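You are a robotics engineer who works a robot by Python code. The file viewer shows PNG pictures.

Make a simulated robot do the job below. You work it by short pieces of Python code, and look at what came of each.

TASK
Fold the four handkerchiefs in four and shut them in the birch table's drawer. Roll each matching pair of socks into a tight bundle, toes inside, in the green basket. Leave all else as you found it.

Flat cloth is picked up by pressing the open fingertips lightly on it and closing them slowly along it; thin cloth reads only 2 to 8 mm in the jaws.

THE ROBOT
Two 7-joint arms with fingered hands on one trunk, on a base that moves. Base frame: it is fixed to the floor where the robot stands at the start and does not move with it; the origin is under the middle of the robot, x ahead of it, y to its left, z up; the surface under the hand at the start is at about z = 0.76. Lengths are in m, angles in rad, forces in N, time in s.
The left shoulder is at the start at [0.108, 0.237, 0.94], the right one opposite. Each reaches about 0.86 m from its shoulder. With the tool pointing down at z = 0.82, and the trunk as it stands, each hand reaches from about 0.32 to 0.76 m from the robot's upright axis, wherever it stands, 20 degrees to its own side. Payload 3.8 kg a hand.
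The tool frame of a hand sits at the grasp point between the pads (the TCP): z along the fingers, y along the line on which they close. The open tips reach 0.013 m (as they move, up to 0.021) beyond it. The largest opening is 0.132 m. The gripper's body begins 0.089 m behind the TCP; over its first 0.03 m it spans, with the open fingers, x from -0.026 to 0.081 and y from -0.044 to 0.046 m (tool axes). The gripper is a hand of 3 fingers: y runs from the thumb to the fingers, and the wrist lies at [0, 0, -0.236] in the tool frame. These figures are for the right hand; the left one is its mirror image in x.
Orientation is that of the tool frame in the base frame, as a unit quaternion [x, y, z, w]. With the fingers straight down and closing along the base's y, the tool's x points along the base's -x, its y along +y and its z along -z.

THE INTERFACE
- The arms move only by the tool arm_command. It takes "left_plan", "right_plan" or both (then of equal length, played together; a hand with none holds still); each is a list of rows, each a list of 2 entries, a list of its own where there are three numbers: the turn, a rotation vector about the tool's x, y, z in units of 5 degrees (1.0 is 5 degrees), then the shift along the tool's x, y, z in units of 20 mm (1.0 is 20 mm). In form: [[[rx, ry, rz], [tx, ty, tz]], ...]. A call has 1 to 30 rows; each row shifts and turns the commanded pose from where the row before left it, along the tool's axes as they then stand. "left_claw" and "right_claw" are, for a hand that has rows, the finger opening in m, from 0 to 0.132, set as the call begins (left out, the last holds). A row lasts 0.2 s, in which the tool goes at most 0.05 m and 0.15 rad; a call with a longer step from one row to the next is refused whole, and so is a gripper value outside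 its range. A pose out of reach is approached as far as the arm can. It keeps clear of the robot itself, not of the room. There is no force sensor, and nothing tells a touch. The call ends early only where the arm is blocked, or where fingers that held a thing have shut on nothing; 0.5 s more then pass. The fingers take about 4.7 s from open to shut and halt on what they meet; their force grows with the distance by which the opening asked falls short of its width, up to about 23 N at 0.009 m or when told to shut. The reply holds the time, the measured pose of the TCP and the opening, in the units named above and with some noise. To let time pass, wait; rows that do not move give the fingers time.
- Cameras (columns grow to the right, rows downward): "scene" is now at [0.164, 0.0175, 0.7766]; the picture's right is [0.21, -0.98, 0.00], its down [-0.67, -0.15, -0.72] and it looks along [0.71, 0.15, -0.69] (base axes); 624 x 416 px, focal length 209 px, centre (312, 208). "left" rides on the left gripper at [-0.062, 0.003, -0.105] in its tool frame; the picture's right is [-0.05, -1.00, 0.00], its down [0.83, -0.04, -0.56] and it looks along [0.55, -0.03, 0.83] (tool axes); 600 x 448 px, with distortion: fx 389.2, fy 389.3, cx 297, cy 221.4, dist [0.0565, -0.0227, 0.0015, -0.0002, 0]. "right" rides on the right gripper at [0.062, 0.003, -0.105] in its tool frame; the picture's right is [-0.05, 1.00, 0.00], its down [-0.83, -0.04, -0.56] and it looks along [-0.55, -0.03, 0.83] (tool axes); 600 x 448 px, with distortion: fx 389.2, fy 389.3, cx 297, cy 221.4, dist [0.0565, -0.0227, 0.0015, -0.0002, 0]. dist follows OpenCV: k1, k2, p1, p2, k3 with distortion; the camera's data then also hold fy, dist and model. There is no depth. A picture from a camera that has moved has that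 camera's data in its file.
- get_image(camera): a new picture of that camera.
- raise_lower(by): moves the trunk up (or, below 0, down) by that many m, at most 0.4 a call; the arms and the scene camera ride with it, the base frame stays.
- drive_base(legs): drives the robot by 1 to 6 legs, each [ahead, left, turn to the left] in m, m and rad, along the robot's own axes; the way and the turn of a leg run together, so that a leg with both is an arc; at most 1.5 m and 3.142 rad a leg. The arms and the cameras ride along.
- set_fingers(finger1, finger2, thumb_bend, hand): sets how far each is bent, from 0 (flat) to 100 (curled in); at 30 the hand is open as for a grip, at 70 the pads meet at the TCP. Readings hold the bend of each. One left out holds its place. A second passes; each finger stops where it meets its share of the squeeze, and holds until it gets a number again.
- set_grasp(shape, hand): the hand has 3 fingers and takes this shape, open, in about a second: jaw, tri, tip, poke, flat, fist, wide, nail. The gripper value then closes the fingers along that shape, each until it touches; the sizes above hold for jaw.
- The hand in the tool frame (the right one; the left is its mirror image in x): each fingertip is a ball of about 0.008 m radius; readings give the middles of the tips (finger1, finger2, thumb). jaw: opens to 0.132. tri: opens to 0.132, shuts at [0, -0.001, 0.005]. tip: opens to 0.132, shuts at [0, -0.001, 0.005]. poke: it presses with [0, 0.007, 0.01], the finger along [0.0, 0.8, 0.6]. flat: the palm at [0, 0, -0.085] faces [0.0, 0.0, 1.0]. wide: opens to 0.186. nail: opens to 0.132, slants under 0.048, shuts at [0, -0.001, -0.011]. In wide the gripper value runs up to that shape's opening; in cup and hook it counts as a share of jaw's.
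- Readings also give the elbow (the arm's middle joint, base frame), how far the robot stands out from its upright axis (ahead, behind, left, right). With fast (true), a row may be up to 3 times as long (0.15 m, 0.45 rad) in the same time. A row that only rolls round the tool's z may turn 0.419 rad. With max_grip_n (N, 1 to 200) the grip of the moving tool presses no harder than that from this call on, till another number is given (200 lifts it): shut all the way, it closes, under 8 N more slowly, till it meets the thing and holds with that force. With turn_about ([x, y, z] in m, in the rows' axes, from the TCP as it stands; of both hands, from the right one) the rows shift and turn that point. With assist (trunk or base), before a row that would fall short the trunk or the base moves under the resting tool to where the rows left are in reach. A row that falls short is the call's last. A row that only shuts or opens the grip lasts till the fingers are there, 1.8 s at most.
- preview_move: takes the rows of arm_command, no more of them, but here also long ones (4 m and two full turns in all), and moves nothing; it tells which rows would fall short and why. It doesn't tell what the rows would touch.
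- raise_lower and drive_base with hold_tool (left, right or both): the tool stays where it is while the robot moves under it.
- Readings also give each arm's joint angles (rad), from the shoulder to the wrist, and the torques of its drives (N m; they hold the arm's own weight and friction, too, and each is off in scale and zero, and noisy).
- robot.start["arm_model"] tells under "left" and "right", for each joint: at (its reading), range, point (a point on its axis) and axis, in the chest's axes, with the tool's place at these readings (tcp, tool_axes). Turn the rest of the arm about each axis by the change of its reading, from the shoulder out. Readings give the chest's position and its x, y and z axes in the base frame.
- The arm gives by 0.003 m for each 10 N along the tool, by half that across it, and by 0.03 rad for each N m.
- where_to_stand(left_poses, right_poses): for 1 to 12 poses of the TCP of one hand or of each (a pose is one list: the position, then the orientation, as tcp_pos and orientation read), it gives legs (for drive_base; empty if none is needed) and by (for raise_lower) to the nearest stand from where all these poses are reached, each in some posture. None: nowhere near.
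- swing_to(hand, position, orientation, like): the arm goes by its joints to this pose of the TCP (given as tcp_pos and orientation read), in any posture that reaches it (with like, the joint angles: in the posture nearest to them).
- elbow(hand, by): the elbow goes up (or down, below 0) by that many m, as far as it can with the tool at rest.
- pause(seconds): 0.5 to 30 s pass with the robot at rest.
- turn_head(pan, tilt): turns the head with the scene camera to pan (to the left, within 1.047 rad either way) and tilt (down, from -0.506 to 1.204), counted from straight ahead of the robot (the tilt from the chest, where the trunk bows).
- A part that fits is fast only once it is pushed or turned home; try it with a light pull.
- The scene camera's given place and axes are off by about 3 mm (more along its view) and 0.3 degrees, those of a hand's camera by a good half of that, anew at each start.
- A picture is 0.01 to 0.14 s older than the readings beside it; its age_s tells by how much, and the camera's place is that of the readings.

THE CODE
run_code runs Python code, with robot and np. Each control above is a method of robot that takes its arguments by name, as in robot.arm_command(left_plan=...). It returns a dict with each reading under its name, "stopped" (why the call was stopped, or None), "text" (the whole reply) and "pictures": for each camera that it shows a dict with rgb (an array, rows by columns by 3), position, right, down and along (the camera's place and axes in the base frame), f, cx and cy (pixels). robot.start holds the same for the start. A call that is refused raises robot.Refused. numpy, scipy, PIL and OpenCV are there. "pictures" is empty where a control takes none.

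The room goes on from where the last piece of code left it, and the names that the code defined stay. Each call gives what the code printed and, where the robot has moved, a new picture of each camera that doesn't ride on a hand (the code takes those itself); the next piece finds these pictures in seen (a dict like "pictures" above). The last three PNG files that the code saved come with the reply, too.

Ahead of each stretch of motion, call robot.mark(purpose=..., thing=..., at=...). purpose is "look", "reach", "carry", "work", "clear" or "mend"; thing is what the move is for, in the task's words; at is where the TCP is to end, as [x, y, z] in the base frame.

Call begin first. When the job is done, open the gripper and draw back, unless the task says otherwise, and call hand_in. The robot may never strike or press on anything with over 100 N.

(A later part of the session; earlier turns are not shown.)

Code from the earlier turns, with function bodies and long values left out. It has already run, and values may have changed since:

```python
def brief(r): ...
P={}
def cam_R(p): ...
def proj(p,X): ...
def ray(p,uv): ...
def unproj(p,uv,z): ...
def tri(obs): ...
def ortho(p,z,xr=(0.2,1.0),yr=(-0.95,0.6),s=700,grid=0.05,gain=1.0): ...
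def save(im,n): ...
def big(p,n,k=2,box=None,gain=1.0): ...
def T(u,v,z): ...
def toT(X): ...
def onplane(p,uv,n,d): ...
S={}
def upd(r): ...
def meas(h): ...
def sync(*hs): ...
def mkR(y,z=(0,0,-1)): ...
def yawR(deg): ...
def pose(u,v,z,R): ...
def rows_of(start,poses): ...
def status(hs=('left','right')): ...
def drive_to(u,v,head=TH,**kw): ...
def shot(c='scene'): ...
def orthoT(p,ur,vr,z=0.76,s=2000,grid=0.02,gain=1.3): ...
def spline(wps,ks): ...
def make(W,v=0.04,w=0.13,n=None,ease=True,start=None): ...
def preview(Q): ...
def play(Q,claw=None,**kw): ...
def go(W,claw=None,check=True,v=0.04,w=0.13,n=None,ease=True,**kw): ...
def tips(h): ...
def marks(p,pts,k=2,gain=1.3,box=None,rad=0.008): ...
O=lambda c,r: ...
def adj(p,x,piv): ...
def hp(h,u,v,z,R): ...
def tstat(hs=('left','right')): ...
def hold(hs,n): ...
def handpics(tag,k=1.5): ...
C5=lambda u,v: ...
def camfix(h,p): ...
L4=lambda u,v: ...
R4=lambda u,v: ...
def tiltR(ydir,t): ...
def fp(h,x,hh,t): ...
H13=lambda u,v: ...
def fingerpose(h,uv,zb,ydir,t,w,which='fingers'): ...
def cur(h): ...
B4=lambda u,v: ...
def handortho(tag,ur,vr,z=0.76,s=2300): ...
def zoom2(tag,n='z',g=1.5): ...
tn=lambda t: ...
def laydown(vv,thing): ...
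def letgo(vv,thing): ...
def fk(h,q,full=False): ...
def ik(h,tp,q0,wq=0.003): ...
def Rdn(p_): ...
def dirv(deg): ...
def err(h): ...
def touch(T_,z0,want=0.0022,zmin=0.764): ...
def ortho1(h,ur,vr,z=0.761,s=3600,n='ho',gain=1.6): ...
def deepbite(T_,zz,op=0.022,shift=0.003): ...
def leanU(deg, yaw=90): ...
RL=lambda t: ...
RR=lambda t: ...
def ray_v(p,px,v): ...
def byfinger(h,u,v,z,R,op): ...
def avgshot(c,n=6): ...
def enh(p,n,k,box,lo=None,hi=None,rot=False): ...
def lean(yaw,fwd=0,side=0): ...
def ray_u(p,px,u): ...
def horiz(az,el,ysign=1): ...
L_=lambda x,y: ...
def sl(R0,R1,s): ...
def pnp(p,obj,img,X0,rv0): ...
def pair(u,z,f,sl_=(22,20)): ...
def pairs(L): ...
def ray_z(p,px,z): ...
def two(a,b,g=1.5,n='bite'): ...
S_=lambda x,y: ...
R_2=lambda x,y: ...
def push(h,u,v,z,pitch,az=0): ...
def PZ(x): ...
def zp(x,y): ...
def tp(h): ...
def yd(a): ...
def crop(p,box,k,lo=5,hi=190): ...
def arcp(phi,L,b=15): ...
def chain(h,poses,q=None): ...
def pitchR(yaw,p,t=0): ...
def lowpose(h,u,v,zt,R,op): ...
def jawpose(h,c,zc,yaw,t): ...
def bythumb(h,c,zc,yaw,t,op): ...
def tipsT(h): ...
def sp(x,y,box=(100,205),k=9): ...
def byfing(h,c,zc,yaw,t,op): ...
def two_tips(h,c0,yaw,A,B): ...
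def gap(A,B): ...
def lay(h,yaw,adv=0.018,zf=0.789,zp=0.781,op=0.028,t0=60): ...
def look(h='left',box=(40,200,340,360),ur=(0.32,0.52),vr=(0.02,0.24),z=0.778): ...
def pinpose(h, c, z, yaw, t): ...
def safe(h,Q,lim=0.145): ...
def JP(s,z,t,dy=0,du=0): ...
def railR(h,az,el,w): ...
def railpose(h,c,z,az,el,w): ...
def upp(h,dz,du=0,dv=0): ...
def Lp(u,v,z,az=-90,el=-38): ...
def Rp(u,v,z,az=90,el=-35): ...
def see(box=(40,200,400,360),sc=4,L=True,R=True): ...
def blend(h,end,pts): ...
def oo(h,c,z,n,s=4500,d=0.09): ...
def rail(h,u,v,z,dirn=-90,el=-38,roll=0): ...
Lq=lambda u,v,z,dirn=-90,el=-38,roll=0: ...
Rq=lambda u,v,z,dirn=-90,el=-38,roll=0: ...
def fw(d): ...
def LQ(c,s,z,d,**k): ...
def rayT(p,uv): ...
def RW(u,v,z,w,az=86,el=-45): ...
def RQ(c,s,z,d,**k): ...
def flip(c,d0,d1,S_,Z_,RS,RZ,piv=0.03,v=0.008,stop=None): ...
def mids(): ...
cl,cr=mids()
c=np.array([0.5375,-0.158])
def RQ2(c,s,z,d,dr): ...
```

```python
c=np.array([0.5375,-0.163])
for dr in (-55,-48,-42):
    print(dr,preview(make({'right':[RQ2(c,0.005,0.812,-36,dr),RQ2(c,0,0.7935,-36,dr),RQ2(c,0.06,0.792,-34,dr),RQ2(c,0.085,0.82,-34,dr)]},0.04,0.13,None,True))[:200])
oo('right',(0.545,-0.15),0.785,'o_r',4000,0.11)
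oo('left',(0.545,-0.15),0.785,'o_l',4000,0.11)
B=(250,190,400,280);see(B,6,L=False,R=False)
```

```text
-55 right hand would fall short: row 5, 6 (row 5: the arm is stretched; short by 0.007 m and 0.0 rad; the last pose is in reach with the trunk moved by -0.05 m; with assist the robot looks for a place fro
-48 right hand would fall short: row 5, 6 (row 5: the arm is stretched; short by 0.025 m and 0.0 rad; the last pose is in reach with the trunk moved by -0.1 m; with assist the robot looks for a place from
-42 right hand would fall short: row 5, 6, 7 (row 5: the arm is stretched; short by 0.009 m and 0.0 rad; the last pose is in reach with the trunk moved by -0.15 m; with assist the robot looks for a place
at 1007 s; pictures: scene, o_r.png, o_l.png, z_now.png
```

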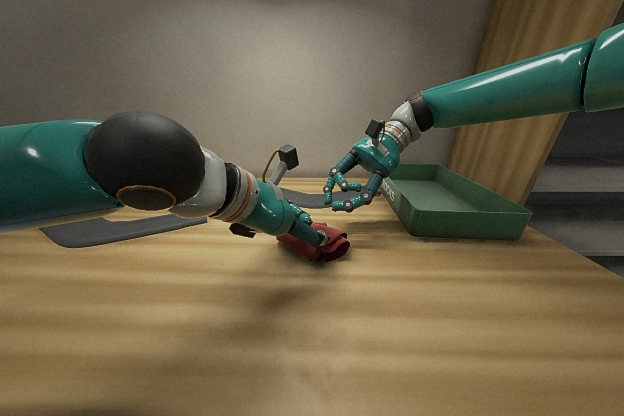

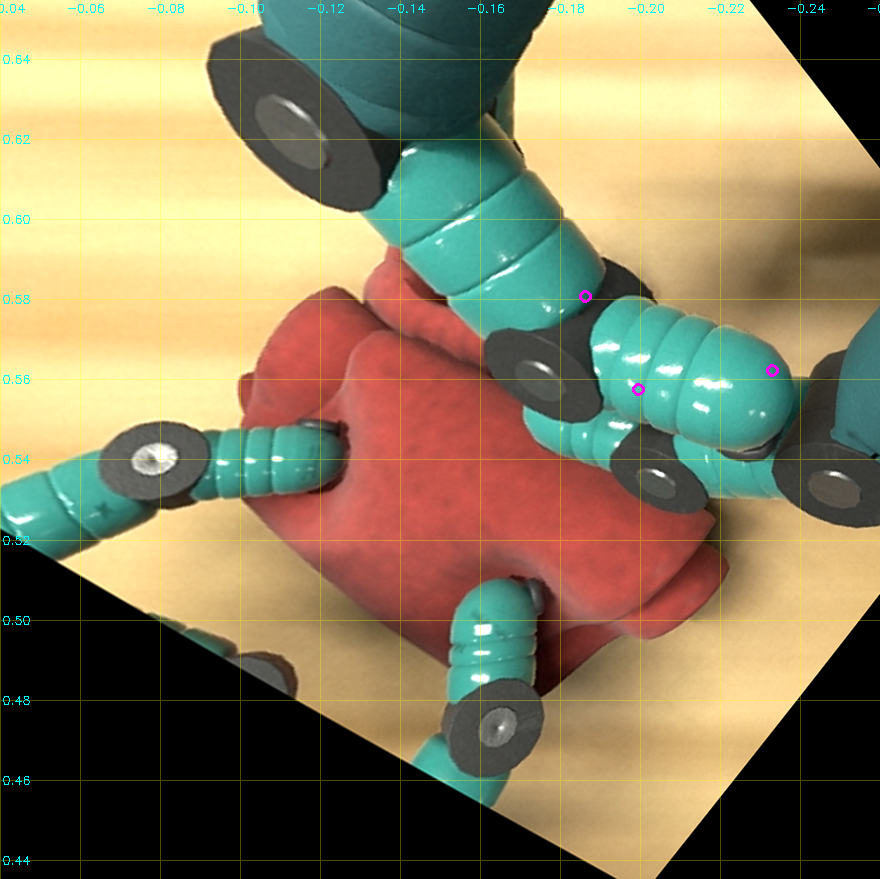

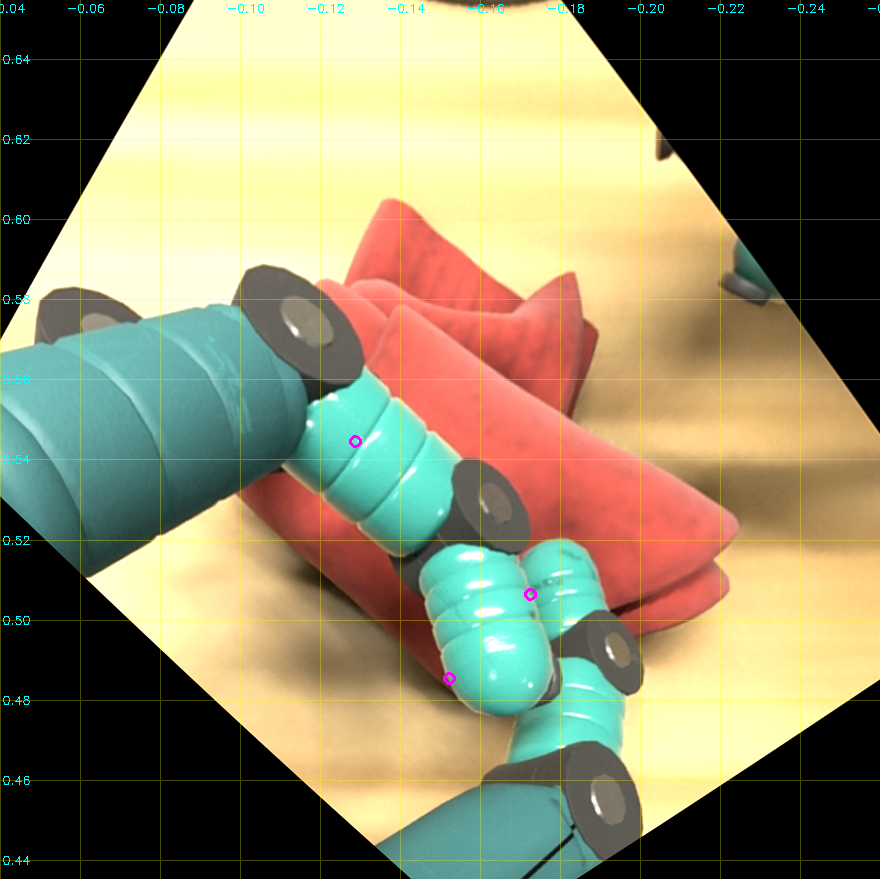

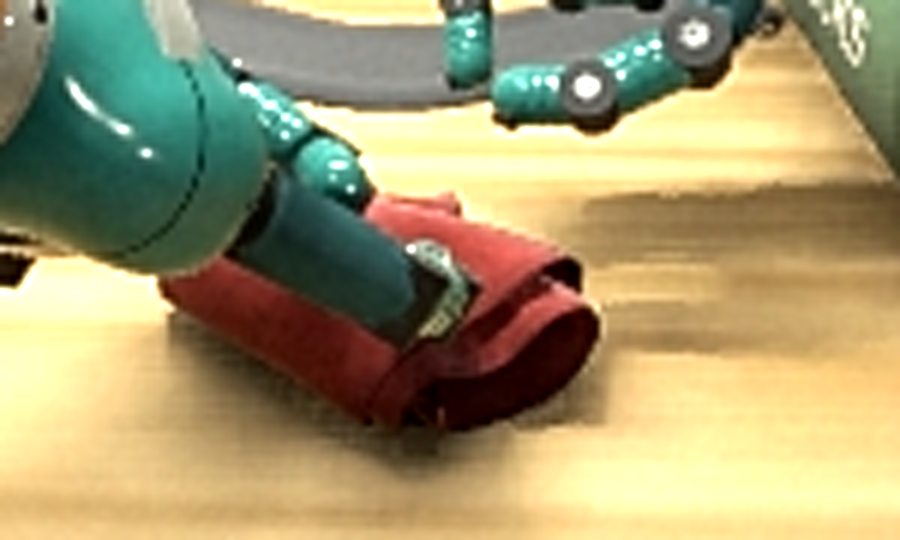

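```python
c=np.array([0.5385,-0.1625])
robot.mark(purpose='work',thing='red socks',at=list(T(c[0],c[1],0.7935)))
cl,cr=mids();cl=cl[:2]
r=go({'right':[RQ(c,0.024,0.826,-36),RQ(c,0.005,0.815,-36),RQ(c,0.001,0.804,-36),RQ(c,0,0.7935,-36)],
      'left':[LQ(cl,0,0.798,-40),LQ(cl,-0.001,0.798,-40),LQ(cl,-0.004,0.800,-40),LQ(cl,-0.009,0.805,-40)]},v=0.009)
print(tipsT('left')[1:],tipsT('right')[1:],err('left'),err('right'))
cb=c+fw(-40+90)*(-0.002)
if r: r=go({'left':[LQ(cb,-0.040,0.812,-40),LQ(cb,-0.063,0.802,-40),LQ(cb,-0.068,0.782,-40),LQ(cb,-0.065,0.7697,-40)]},v=0.014)
print(tipsT('left')[1:],tipsT('right')[1:],err('left'),err('right'))
oo('left',(0.53,-0.14),0.778,'o_l',4000,0.11)
see(B,6,L=False)
```

```text
[[ 0.538  -0.1229  0.8053]
 [ 0.4997 -0.1666  0.8043]] [[ 0.5501 -0.1559  0.794 ]
 [ 0.5269 -0.1692  0.7942]] [-0.00032379 -0.00058246 -0.00012498] [-6.68681548e-05  5.63654732e-05  1.27557995e-05]
[[ 0.5067 -0.1002  0.771 ]
 [ 0.4685 -0.144   0.77  ]] [[ 0.55   -0.156   0.7937]
 [ 0.5268 -0.1693  0.7939]] [-0.0003371  -0.00061914  0.00087502] [-1.49092396e-04 -5.86961371e-05 -2.87244200e-04]
at 1011 s; pictures: scene, o_l.png, rr.png, z_now.png
```

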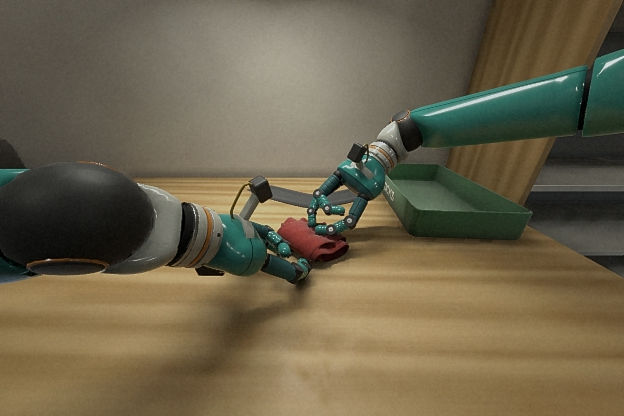

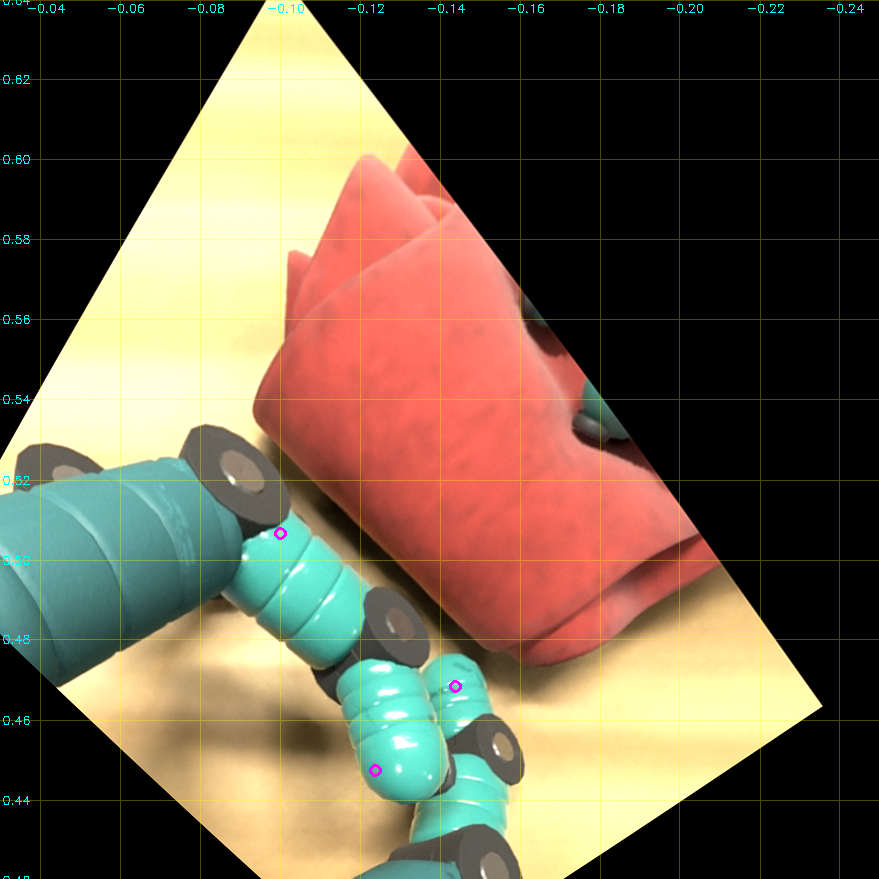

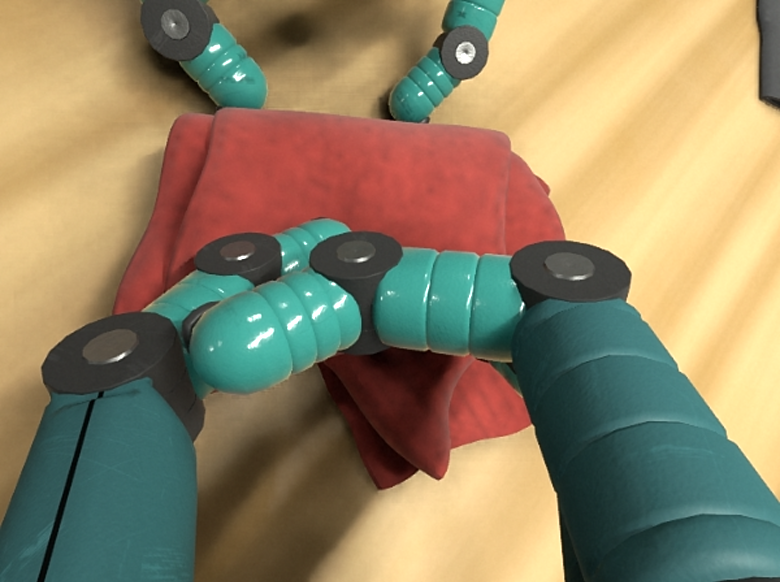

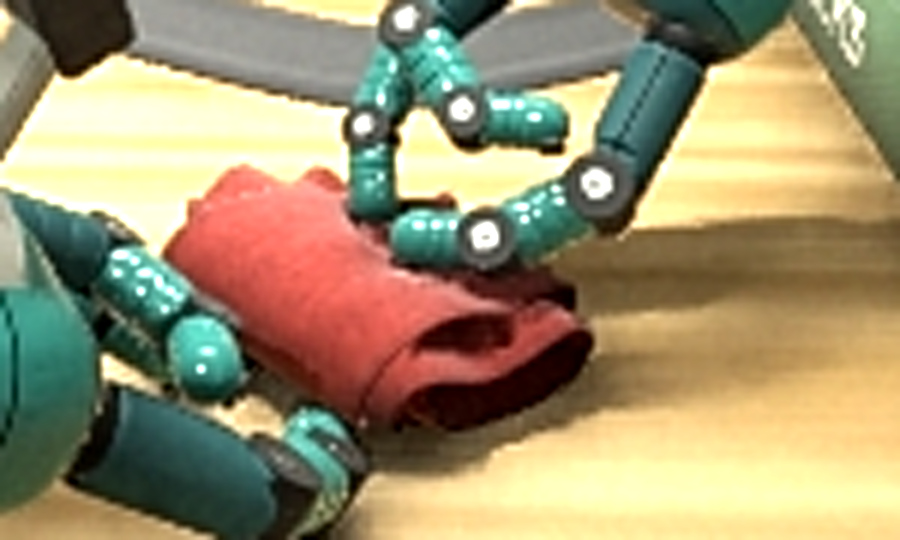

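```python
robot.mark(purpose='work',thing='red socks',at=list(T(0.56,-0.175,0.807)))
cb=c+fw(48)*(0.003)
flip(cb,-43,-38,[-0.048,-0.040,-0.031,-0.020,-0.006,0.009,0.021],[0.7697,0.776,0.787,0.799,0.8075,0.8105,0.8095],
     [None,None,None,0.004,0.022,0.041,0.061],[0,0,0,0.7945,0.793,0.792,0.793],piv=0.03)
B=(270,180,420,270);see(B,6)
```

```text
[[ 0.5776 -0.1519  0.8099]
 [ 0.5398 -0.1983  0.8094]] [[ 0.6027 -0.1934  0.7937]
 [ 0.5792 -0.2061  0.7936]] [-4.17438365e-04 -2.25975337e-04 -2.49812904e-05] [ 0.00043371 -0.00039584  0.00021276]
at 1016 s; pictures: scene, ll.png, rr.png, z_now.png
```

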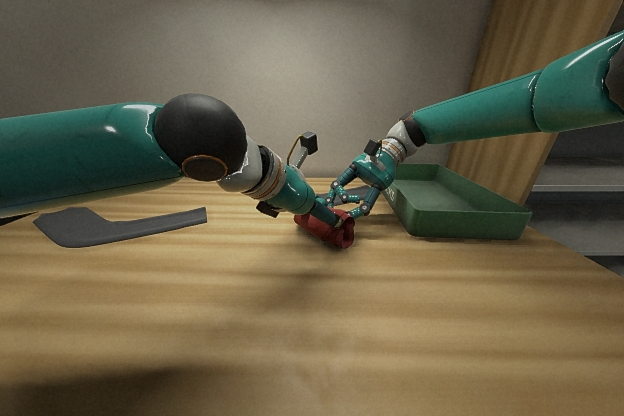

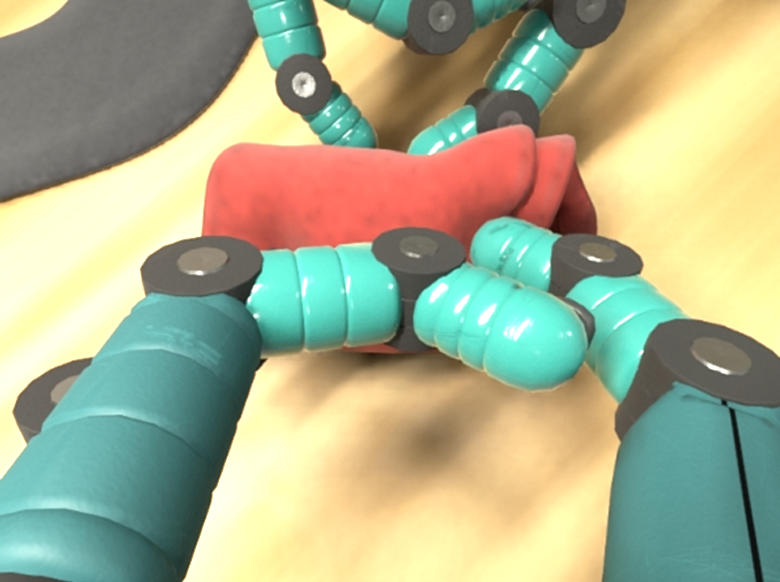

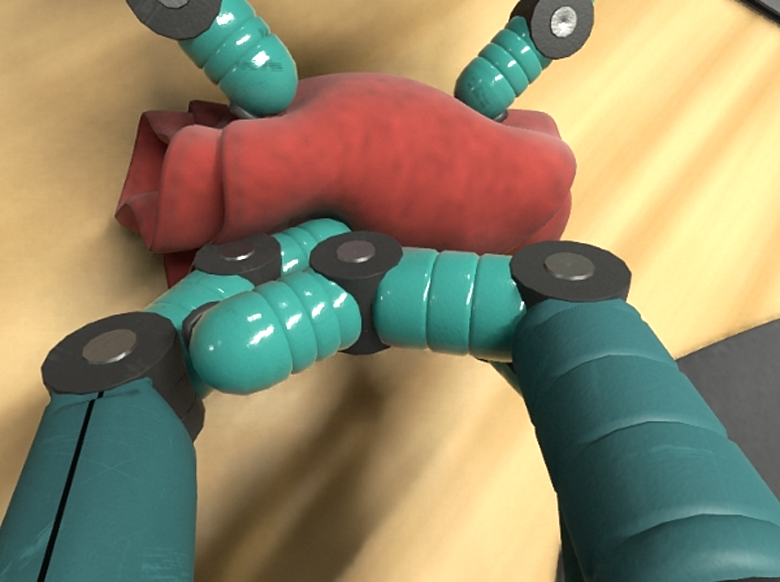

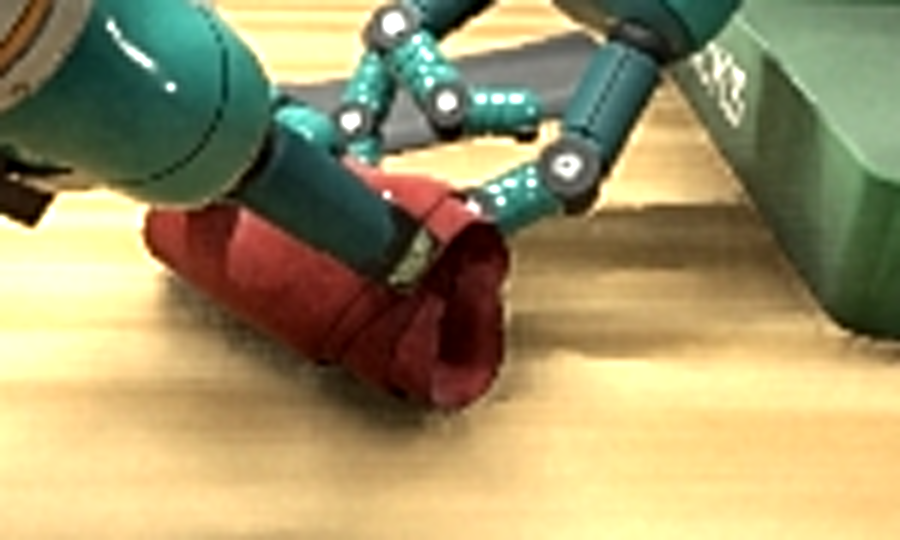

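```python
cl,cr=mids();print(cl,cr)
robot.mark(purpose='work',thing='red socks',at=list(T(0.571,-0.185,0.80)))
r=go({'left':[LQ(cl[:2],0.006,0.8075,-38),LQ(cl[:2],0.012,0.8035,-38),LQ(cl[:2],0.016,0.7985,-38)],'right':[RQ(cr[:2],0.014,0.793,-42),RQ(cr[:2],0.027,0.799,-44),RQ(cr[:2],0.034,0.820,-50)]},v=0.008)
print(tipsT('left')[1:],tipsT('right')[1:],err('left'),err('right'))
oo('right',(0.58,-0.19),0.785,'o_r',4000,0.11)
see(B,6,R=False)
```

```text
[ 0.5587  -0.1751   0.80965] [ 0.59095 -0.19975  0.79365]
NOT RUN: right hand would fall short: row 5 (row 5: the arm is stretched; short by 0.006 m and 0.0 rad; another posture of the arm reaches the last pose; with assist the robot looks for a place from which the rows are in reach)
left fingertips at the last pose, as now bent (base frame): [[0.491, -0.274, 0.835], [0.552, -0.259, 0.796], [0.508, -0.299, 0.795]]
right fingertips at the last pose, as now bent (base frame): [[0.553, -0.374, 0.856], [0.578, -0.331, 0.82], [0.553, -0.34, 0.82]]
[[ 0.5776 -0.1519  0.8099]
 [ 0.5398 -0.1983  0.8094]] [[ 0.6027 -0.1934  0.7937]
 [ 0.5792 -0.2061  0.7936]] [-4.17438365e-04 -2.25975337e-04 -2.49812904e-05] [ 0.00043371 -0.00039584  0.00021276]
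at 1016 s; pictures: scene, o_r.png, ll.png, z_now.png
```

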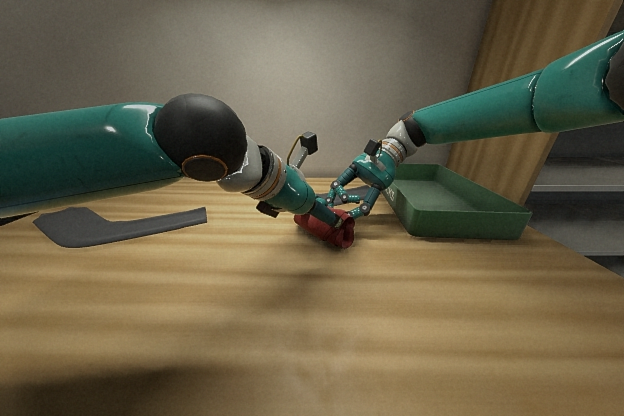

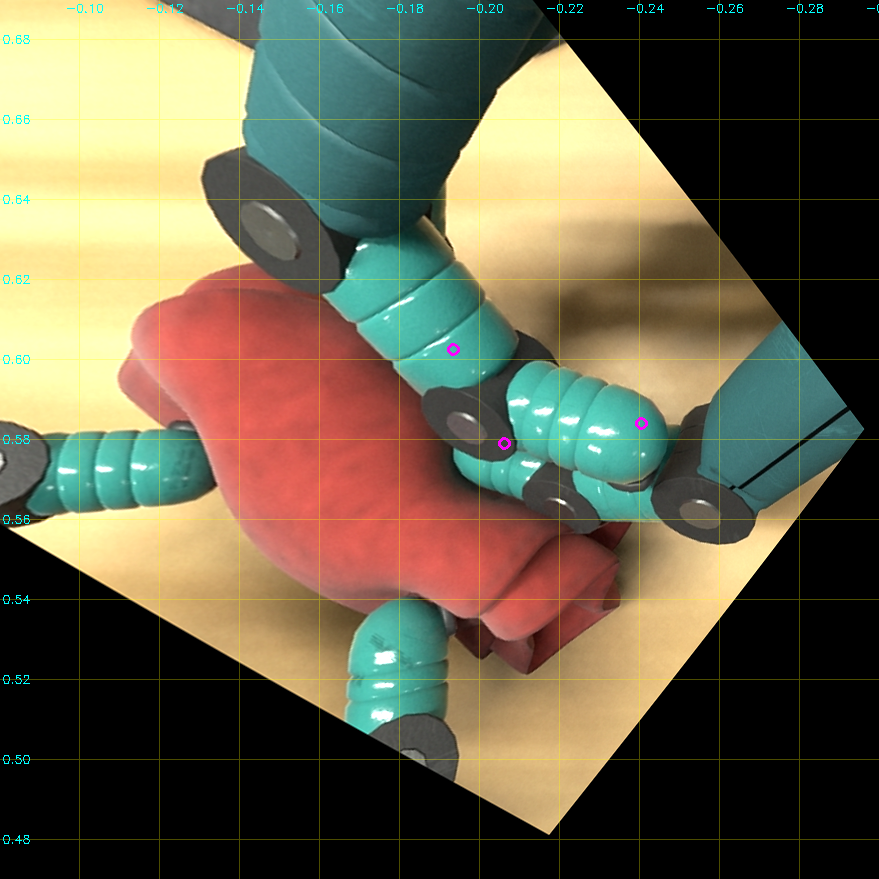

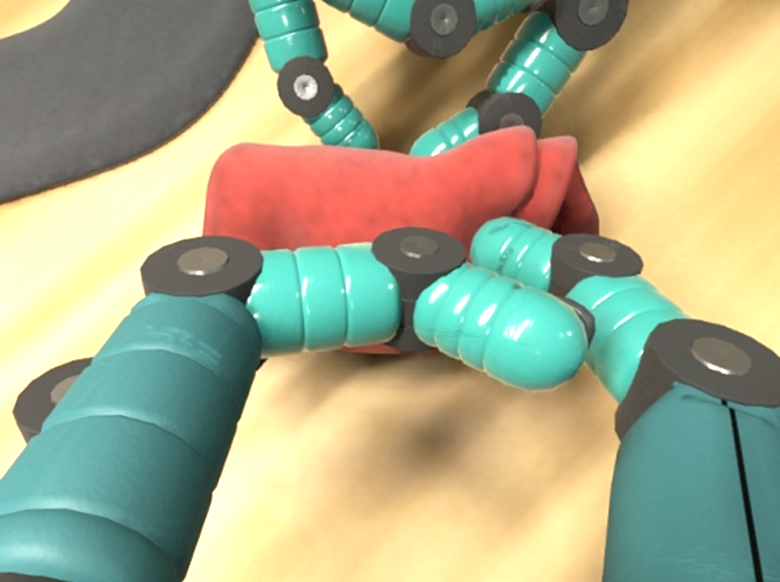

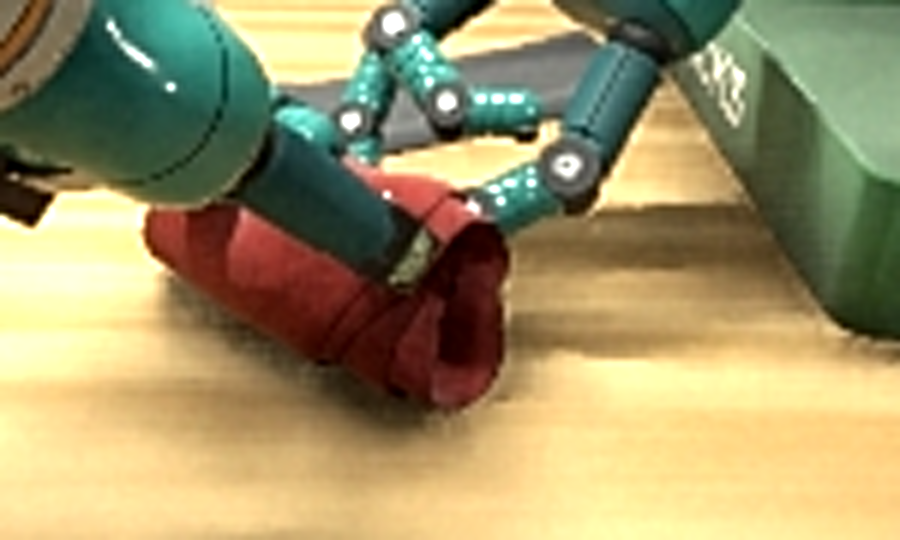

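```python
r=go({'left':[LQ(cl[:2],0.006,0.8075,-38),LQ(cl[:2],0.012,0.8035,-38),LQ(cl[:2],0.016,0.7985,-38)],'right':[RQ2(cr[:2],0.014,0.793,-48,-64),RQ2(cr[:2],0.028,0.799,-54,-68),RQ2(cr[:2],0.037,0.820,-62,-74)]},v=0.008)
print(tipsT('left')[1:],tipsT('right')[1:],err('left'),err('right'))
oo('right',(0.58,-0.19),0.785,'o_r',4000,0.11)
see(B,6,R=False)
```

```text
[[ 0.5905 -0.1626  0.7994]
 [ 0.5539 -0.2082  0.7987]] [[ 0.6213 -0.2288  0.8196]
 [ 0.5957 -0.2364  0.8197]] [ 0.00015737 -0.00091257  0.00047502] [ 0.0002158  -0.0004186  -0.00078724]
at 1019 s; pictures: scene, o_r.png, ll.png, z_now.png
```

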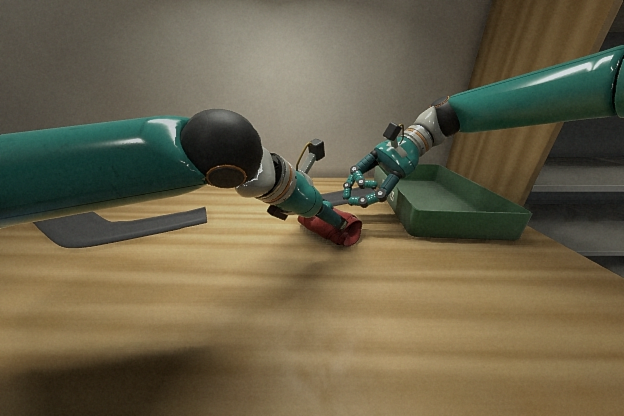

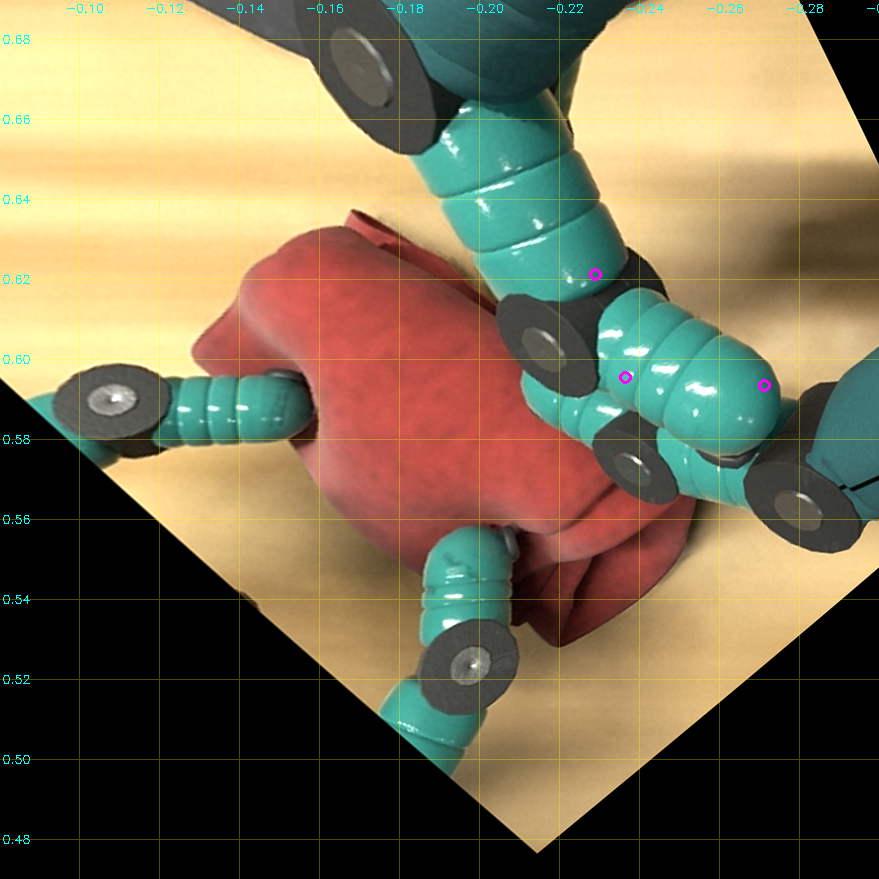

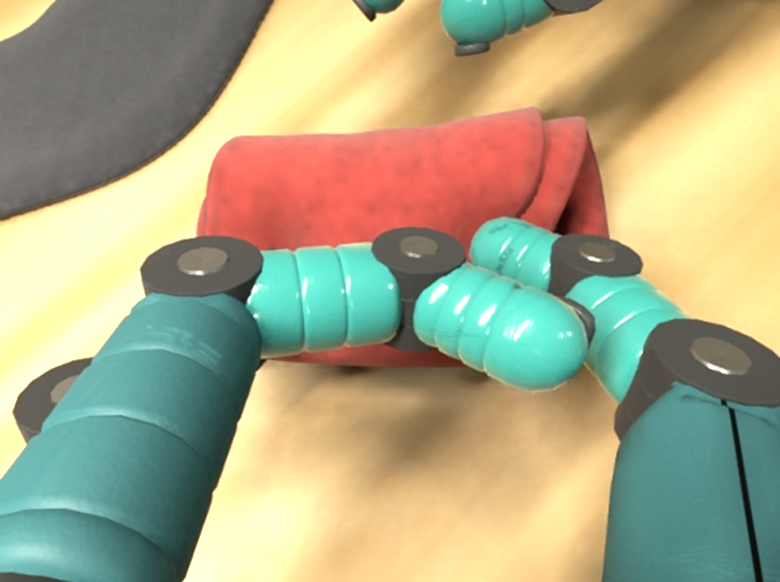

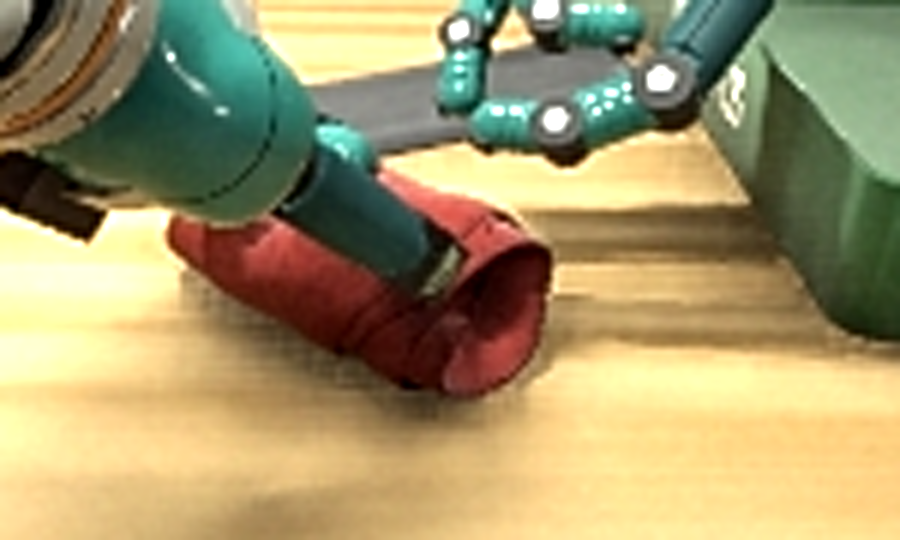

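```python
cl,cr=mids()
robot.mark(purpose='clear',thing='red socks',at=list(T(cl[0],cl[1],0.82)))
r=go({'left':[LQ(cl[:2],0.0,0.806,-38),LQ(cl[:2],-0.001,0.818,-38)],'right':[RQ2(cr[:2],0.0,0.83,-62,-76),RQ2(cr[:2],0.0,0.845,-62,-80)]},claw={'right':0.085},v=0.006)
print(tipsT('left')[1:],tipsT('right'),err('left'),err('right'))
see(B,6)
```

```text
[[ 0.5904 -0.162   0.8184]
 [ 0.5538 -0.2076  0.8177]] [[ 0.6444 -0.2015  0.8746]
 [ 0.6575 -0.2132  0.8588]
 [ 0.5658 -0.2518  0.8327]] [-4.49636775e-05 -4.86962262e-04 -2.49812904e-05] [ 0.00060793 -0.00096953 -0.00058724]
at 1020 s; pictures: scene, ll.png, rr.png, z_now.png
```

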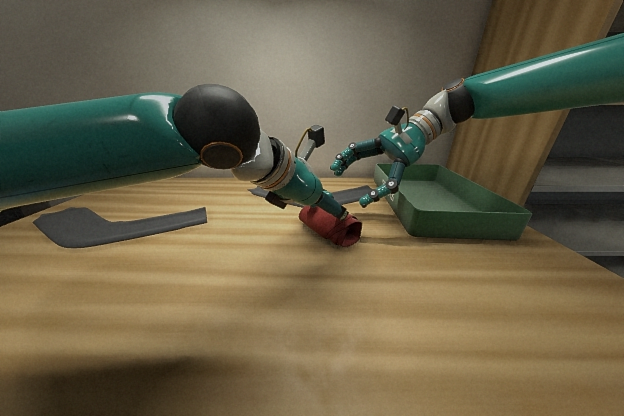

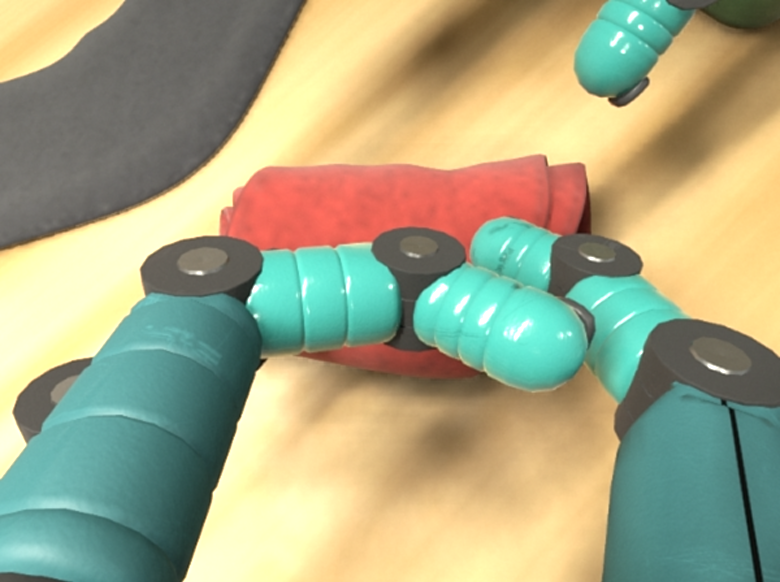

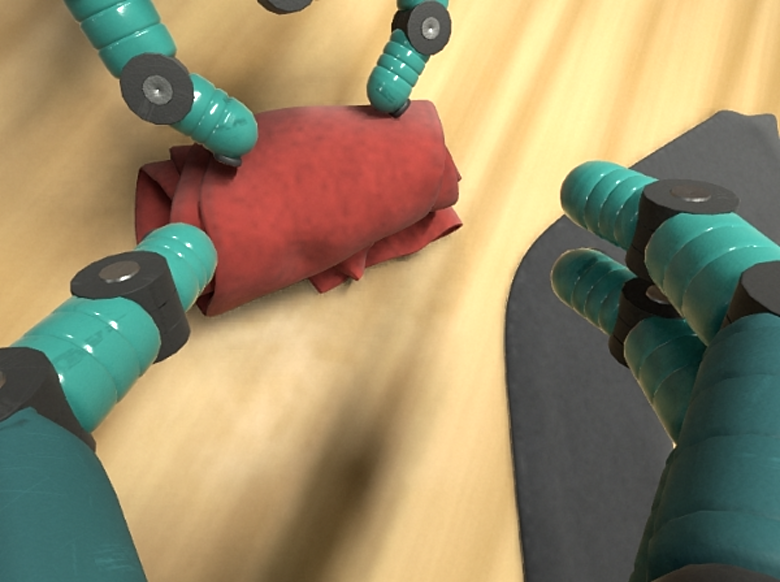

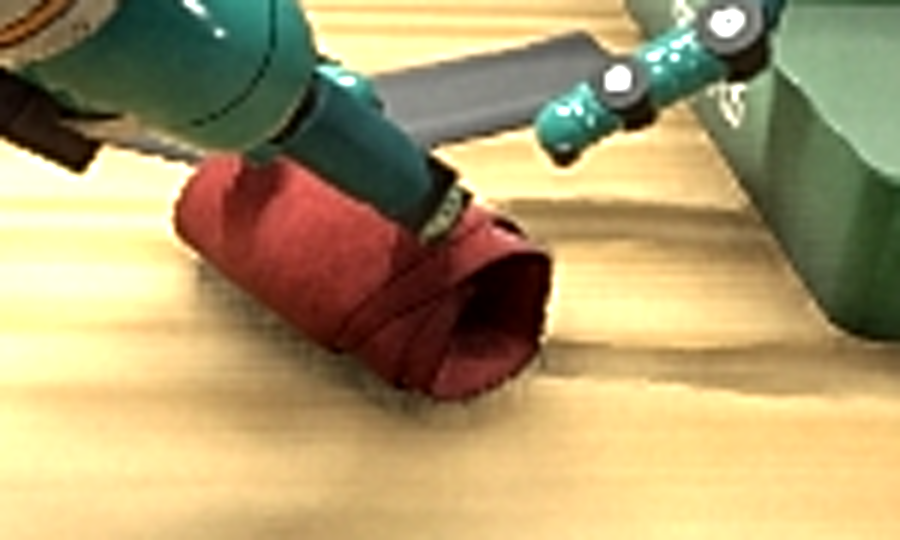

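```python
r=go({'left':[LQ(cl[:2],-0.003,0.826,-38),LQ(cl[:2],-0.008,0.835,-38)]},v=0.006)
oo('right',(0.58,-0.19),0.785,'o_r',4000,0.11)
see(B,6,L=False)
```

```text
at 1022 s; pictures: scene, o_r.png, rr.png, z_now.png
```

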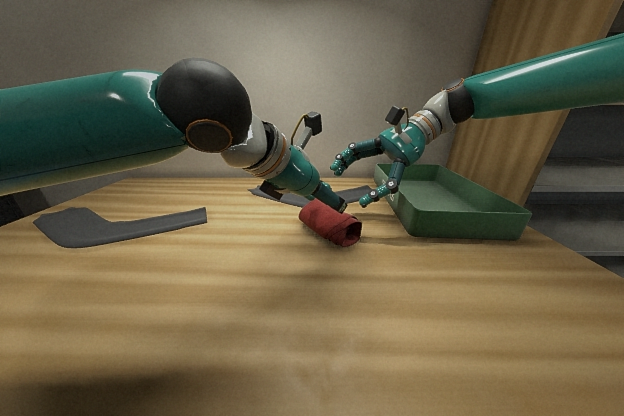

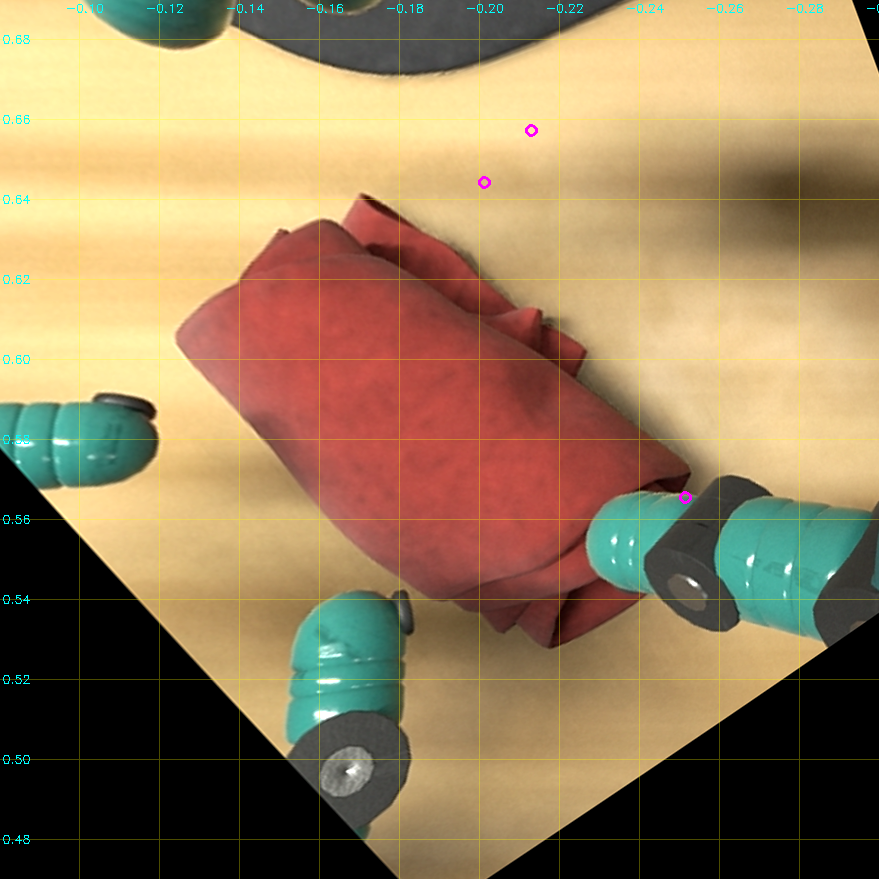

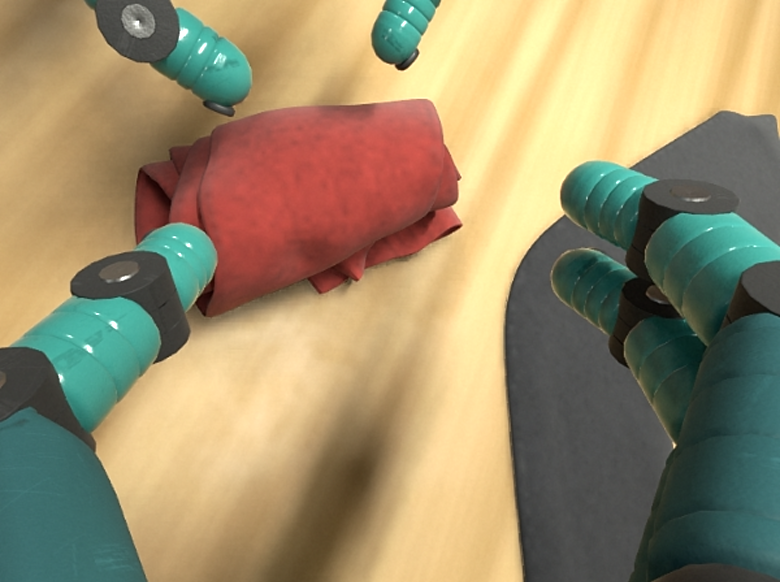

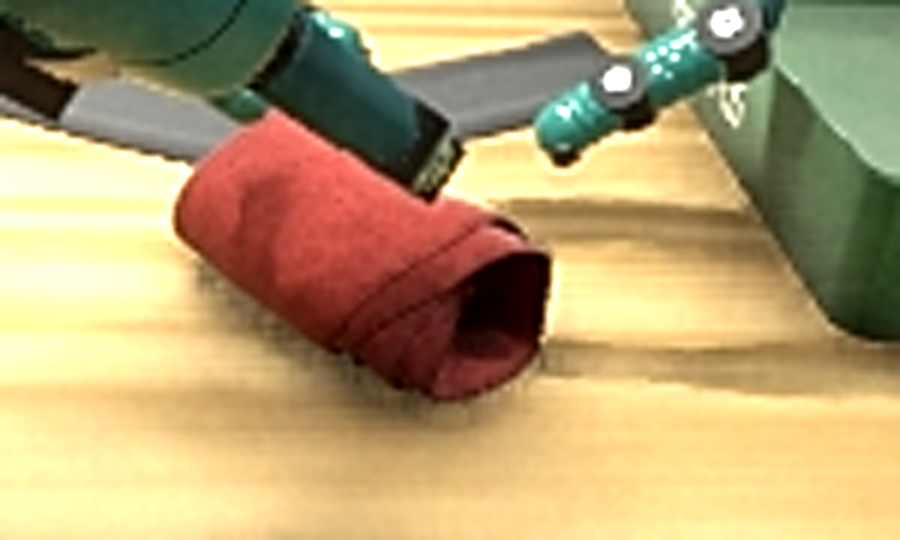

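```python
print({k:v for k,v in S.items() if 'bend' in k or 'open' in k or 'trunk' in k or 'chest' in k})
cR=np.array([0.586,-0.188])
g0=jawpose('right',cR,0.85,-40,0);g1=jawpose('right',cR,0.776,-40,0)
for tgt,yaw,t in (((0.74,-0.46),0,0),((0.72,-0.46),0,0),((0.72,-0.46),-15,0),((0.74,-0.46),0,-8),((0.64,-0.46),0,0)):
    W=[g0,g1,jawpose('right',cR,0.87,-38,0),jawpose('right',tgt,0.88,yaw,t),jawpose('right',tgt,0.783,yaw,t)]
    print(tgt,yaw,t,preview(make({'right':W},0.05,0.15))[:260])
p=avgshot('scene',3);enh(p,'z_b',5,(360,150,550,260),lo=5,hi=150)
```

```text
{'left_opening': 0.0352, 'left_bend': [100.0, 58.0, 38.0], 'right_opening': 0.0848, 'right_bend': [45.0, 44.0, 45.0], 'trunk travel left (down, up)': [-0.419, 0.063], 'chest position': [0.0232, -0.1642, 1.1219], 'chest axes': [[0.9207, -0.1546, -0.3583], [0.1656, 0.9862, 0.0], [0.3533, -0.0593, 0.9336]]}
(0.74, -0.46) 0 0 right hand would fall short: row 21, 22, 23, 24 (row 21: the arm is stretched; short by 0.007 m and 0.017 rad; the last pose is in reach with the trunk moved by -0.1 m; with assist the robot looks for a place from which the rows are in reach)
right fingertips 
(0.72, -0.46) 0 0 right hand would fall short: row 22, 23, 24 (row 22: the arm is stretched; short by 0.011 m and 0.035 rad; the last pose is in reach with the trunk moved by -0.05 m; with assist the robot looks for a place from which the rows are in reach)
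right fingertips at 
(0.72, -0.46) -15 0 right hand would fall short: row 22, 24 (row 22: the arm is stretched; short by 0.013 m and 0.017 rad; the last pose is in reach with the trunk moved by -0.05 m; with assist the robot looks for a place from which the rows are in reach)
right fingertips at the 
(0.74, -0.46) 0 -8 right hand would fall short: row 25 (row 25: the arm is stretched; short by 0.013 m and 0.0 rad; the last pose is in reach with the trunk moved by -0.05 m; with assist the robot looks for a place from which the rows are in reach)
right fingertips at the last p
(0.64, -0.46) 0 0 every row is in reach
right fingertips at the last pose, as now bent (base frame): [[0.606, -0.567, 0.781], [0.603, -0.591, 0.782], [0.505, -0.563, 0.783]]
at 1022 s; pictures: scene, z_b.png
```

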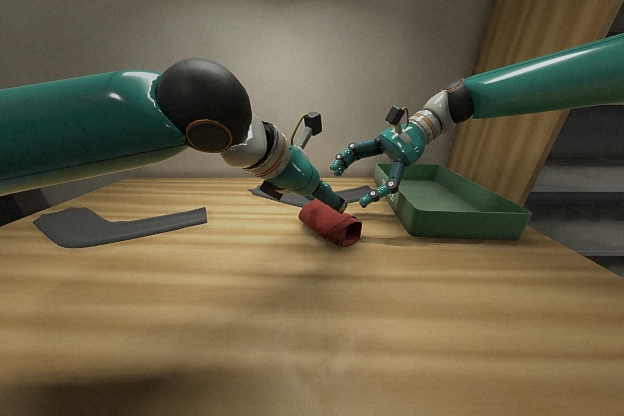

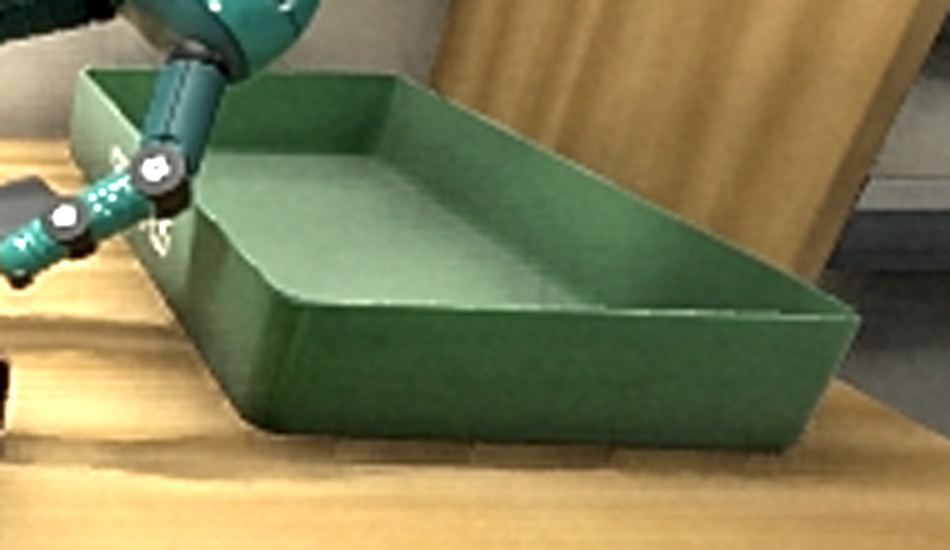

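```python
robot.mark(purpose='reach',thing='red socks',at=list(T(cR[0],cR[1],0.84)))
LP=jawpose('left',(0.48,0.15),0.99,68,0)
gR=jawpose('right',cR,0.84,-40,0)
W={'left':blend('left',LP,[(0.53,-0.11,0.89)]),'right':blend('right',gR,[(0.60,-0.215,0.865)])}
r=go(W,claw={'left':0.05,'right':0.088},v=0.04,w=0.12)
print(tipsT('right'),S['right_bend'],S['right_opening'])
oo('right',(0.586,-0.188),0.785,'o_r',4000,0.11)
P['a2']=avgshot('right',2);big(P['a2'],'rr',1.3,gain=1.4)
```

```text
[[ 0.6337 -0.2119  0.8381]
 [ 0.6202 -0.2319  0.8395]
 [ 0.546  -0.1554  0.8405]] [44.0, 44.0, 44.0] 0.0876
at 1025 s; pictures: scene, o_r.png, rr.png
```

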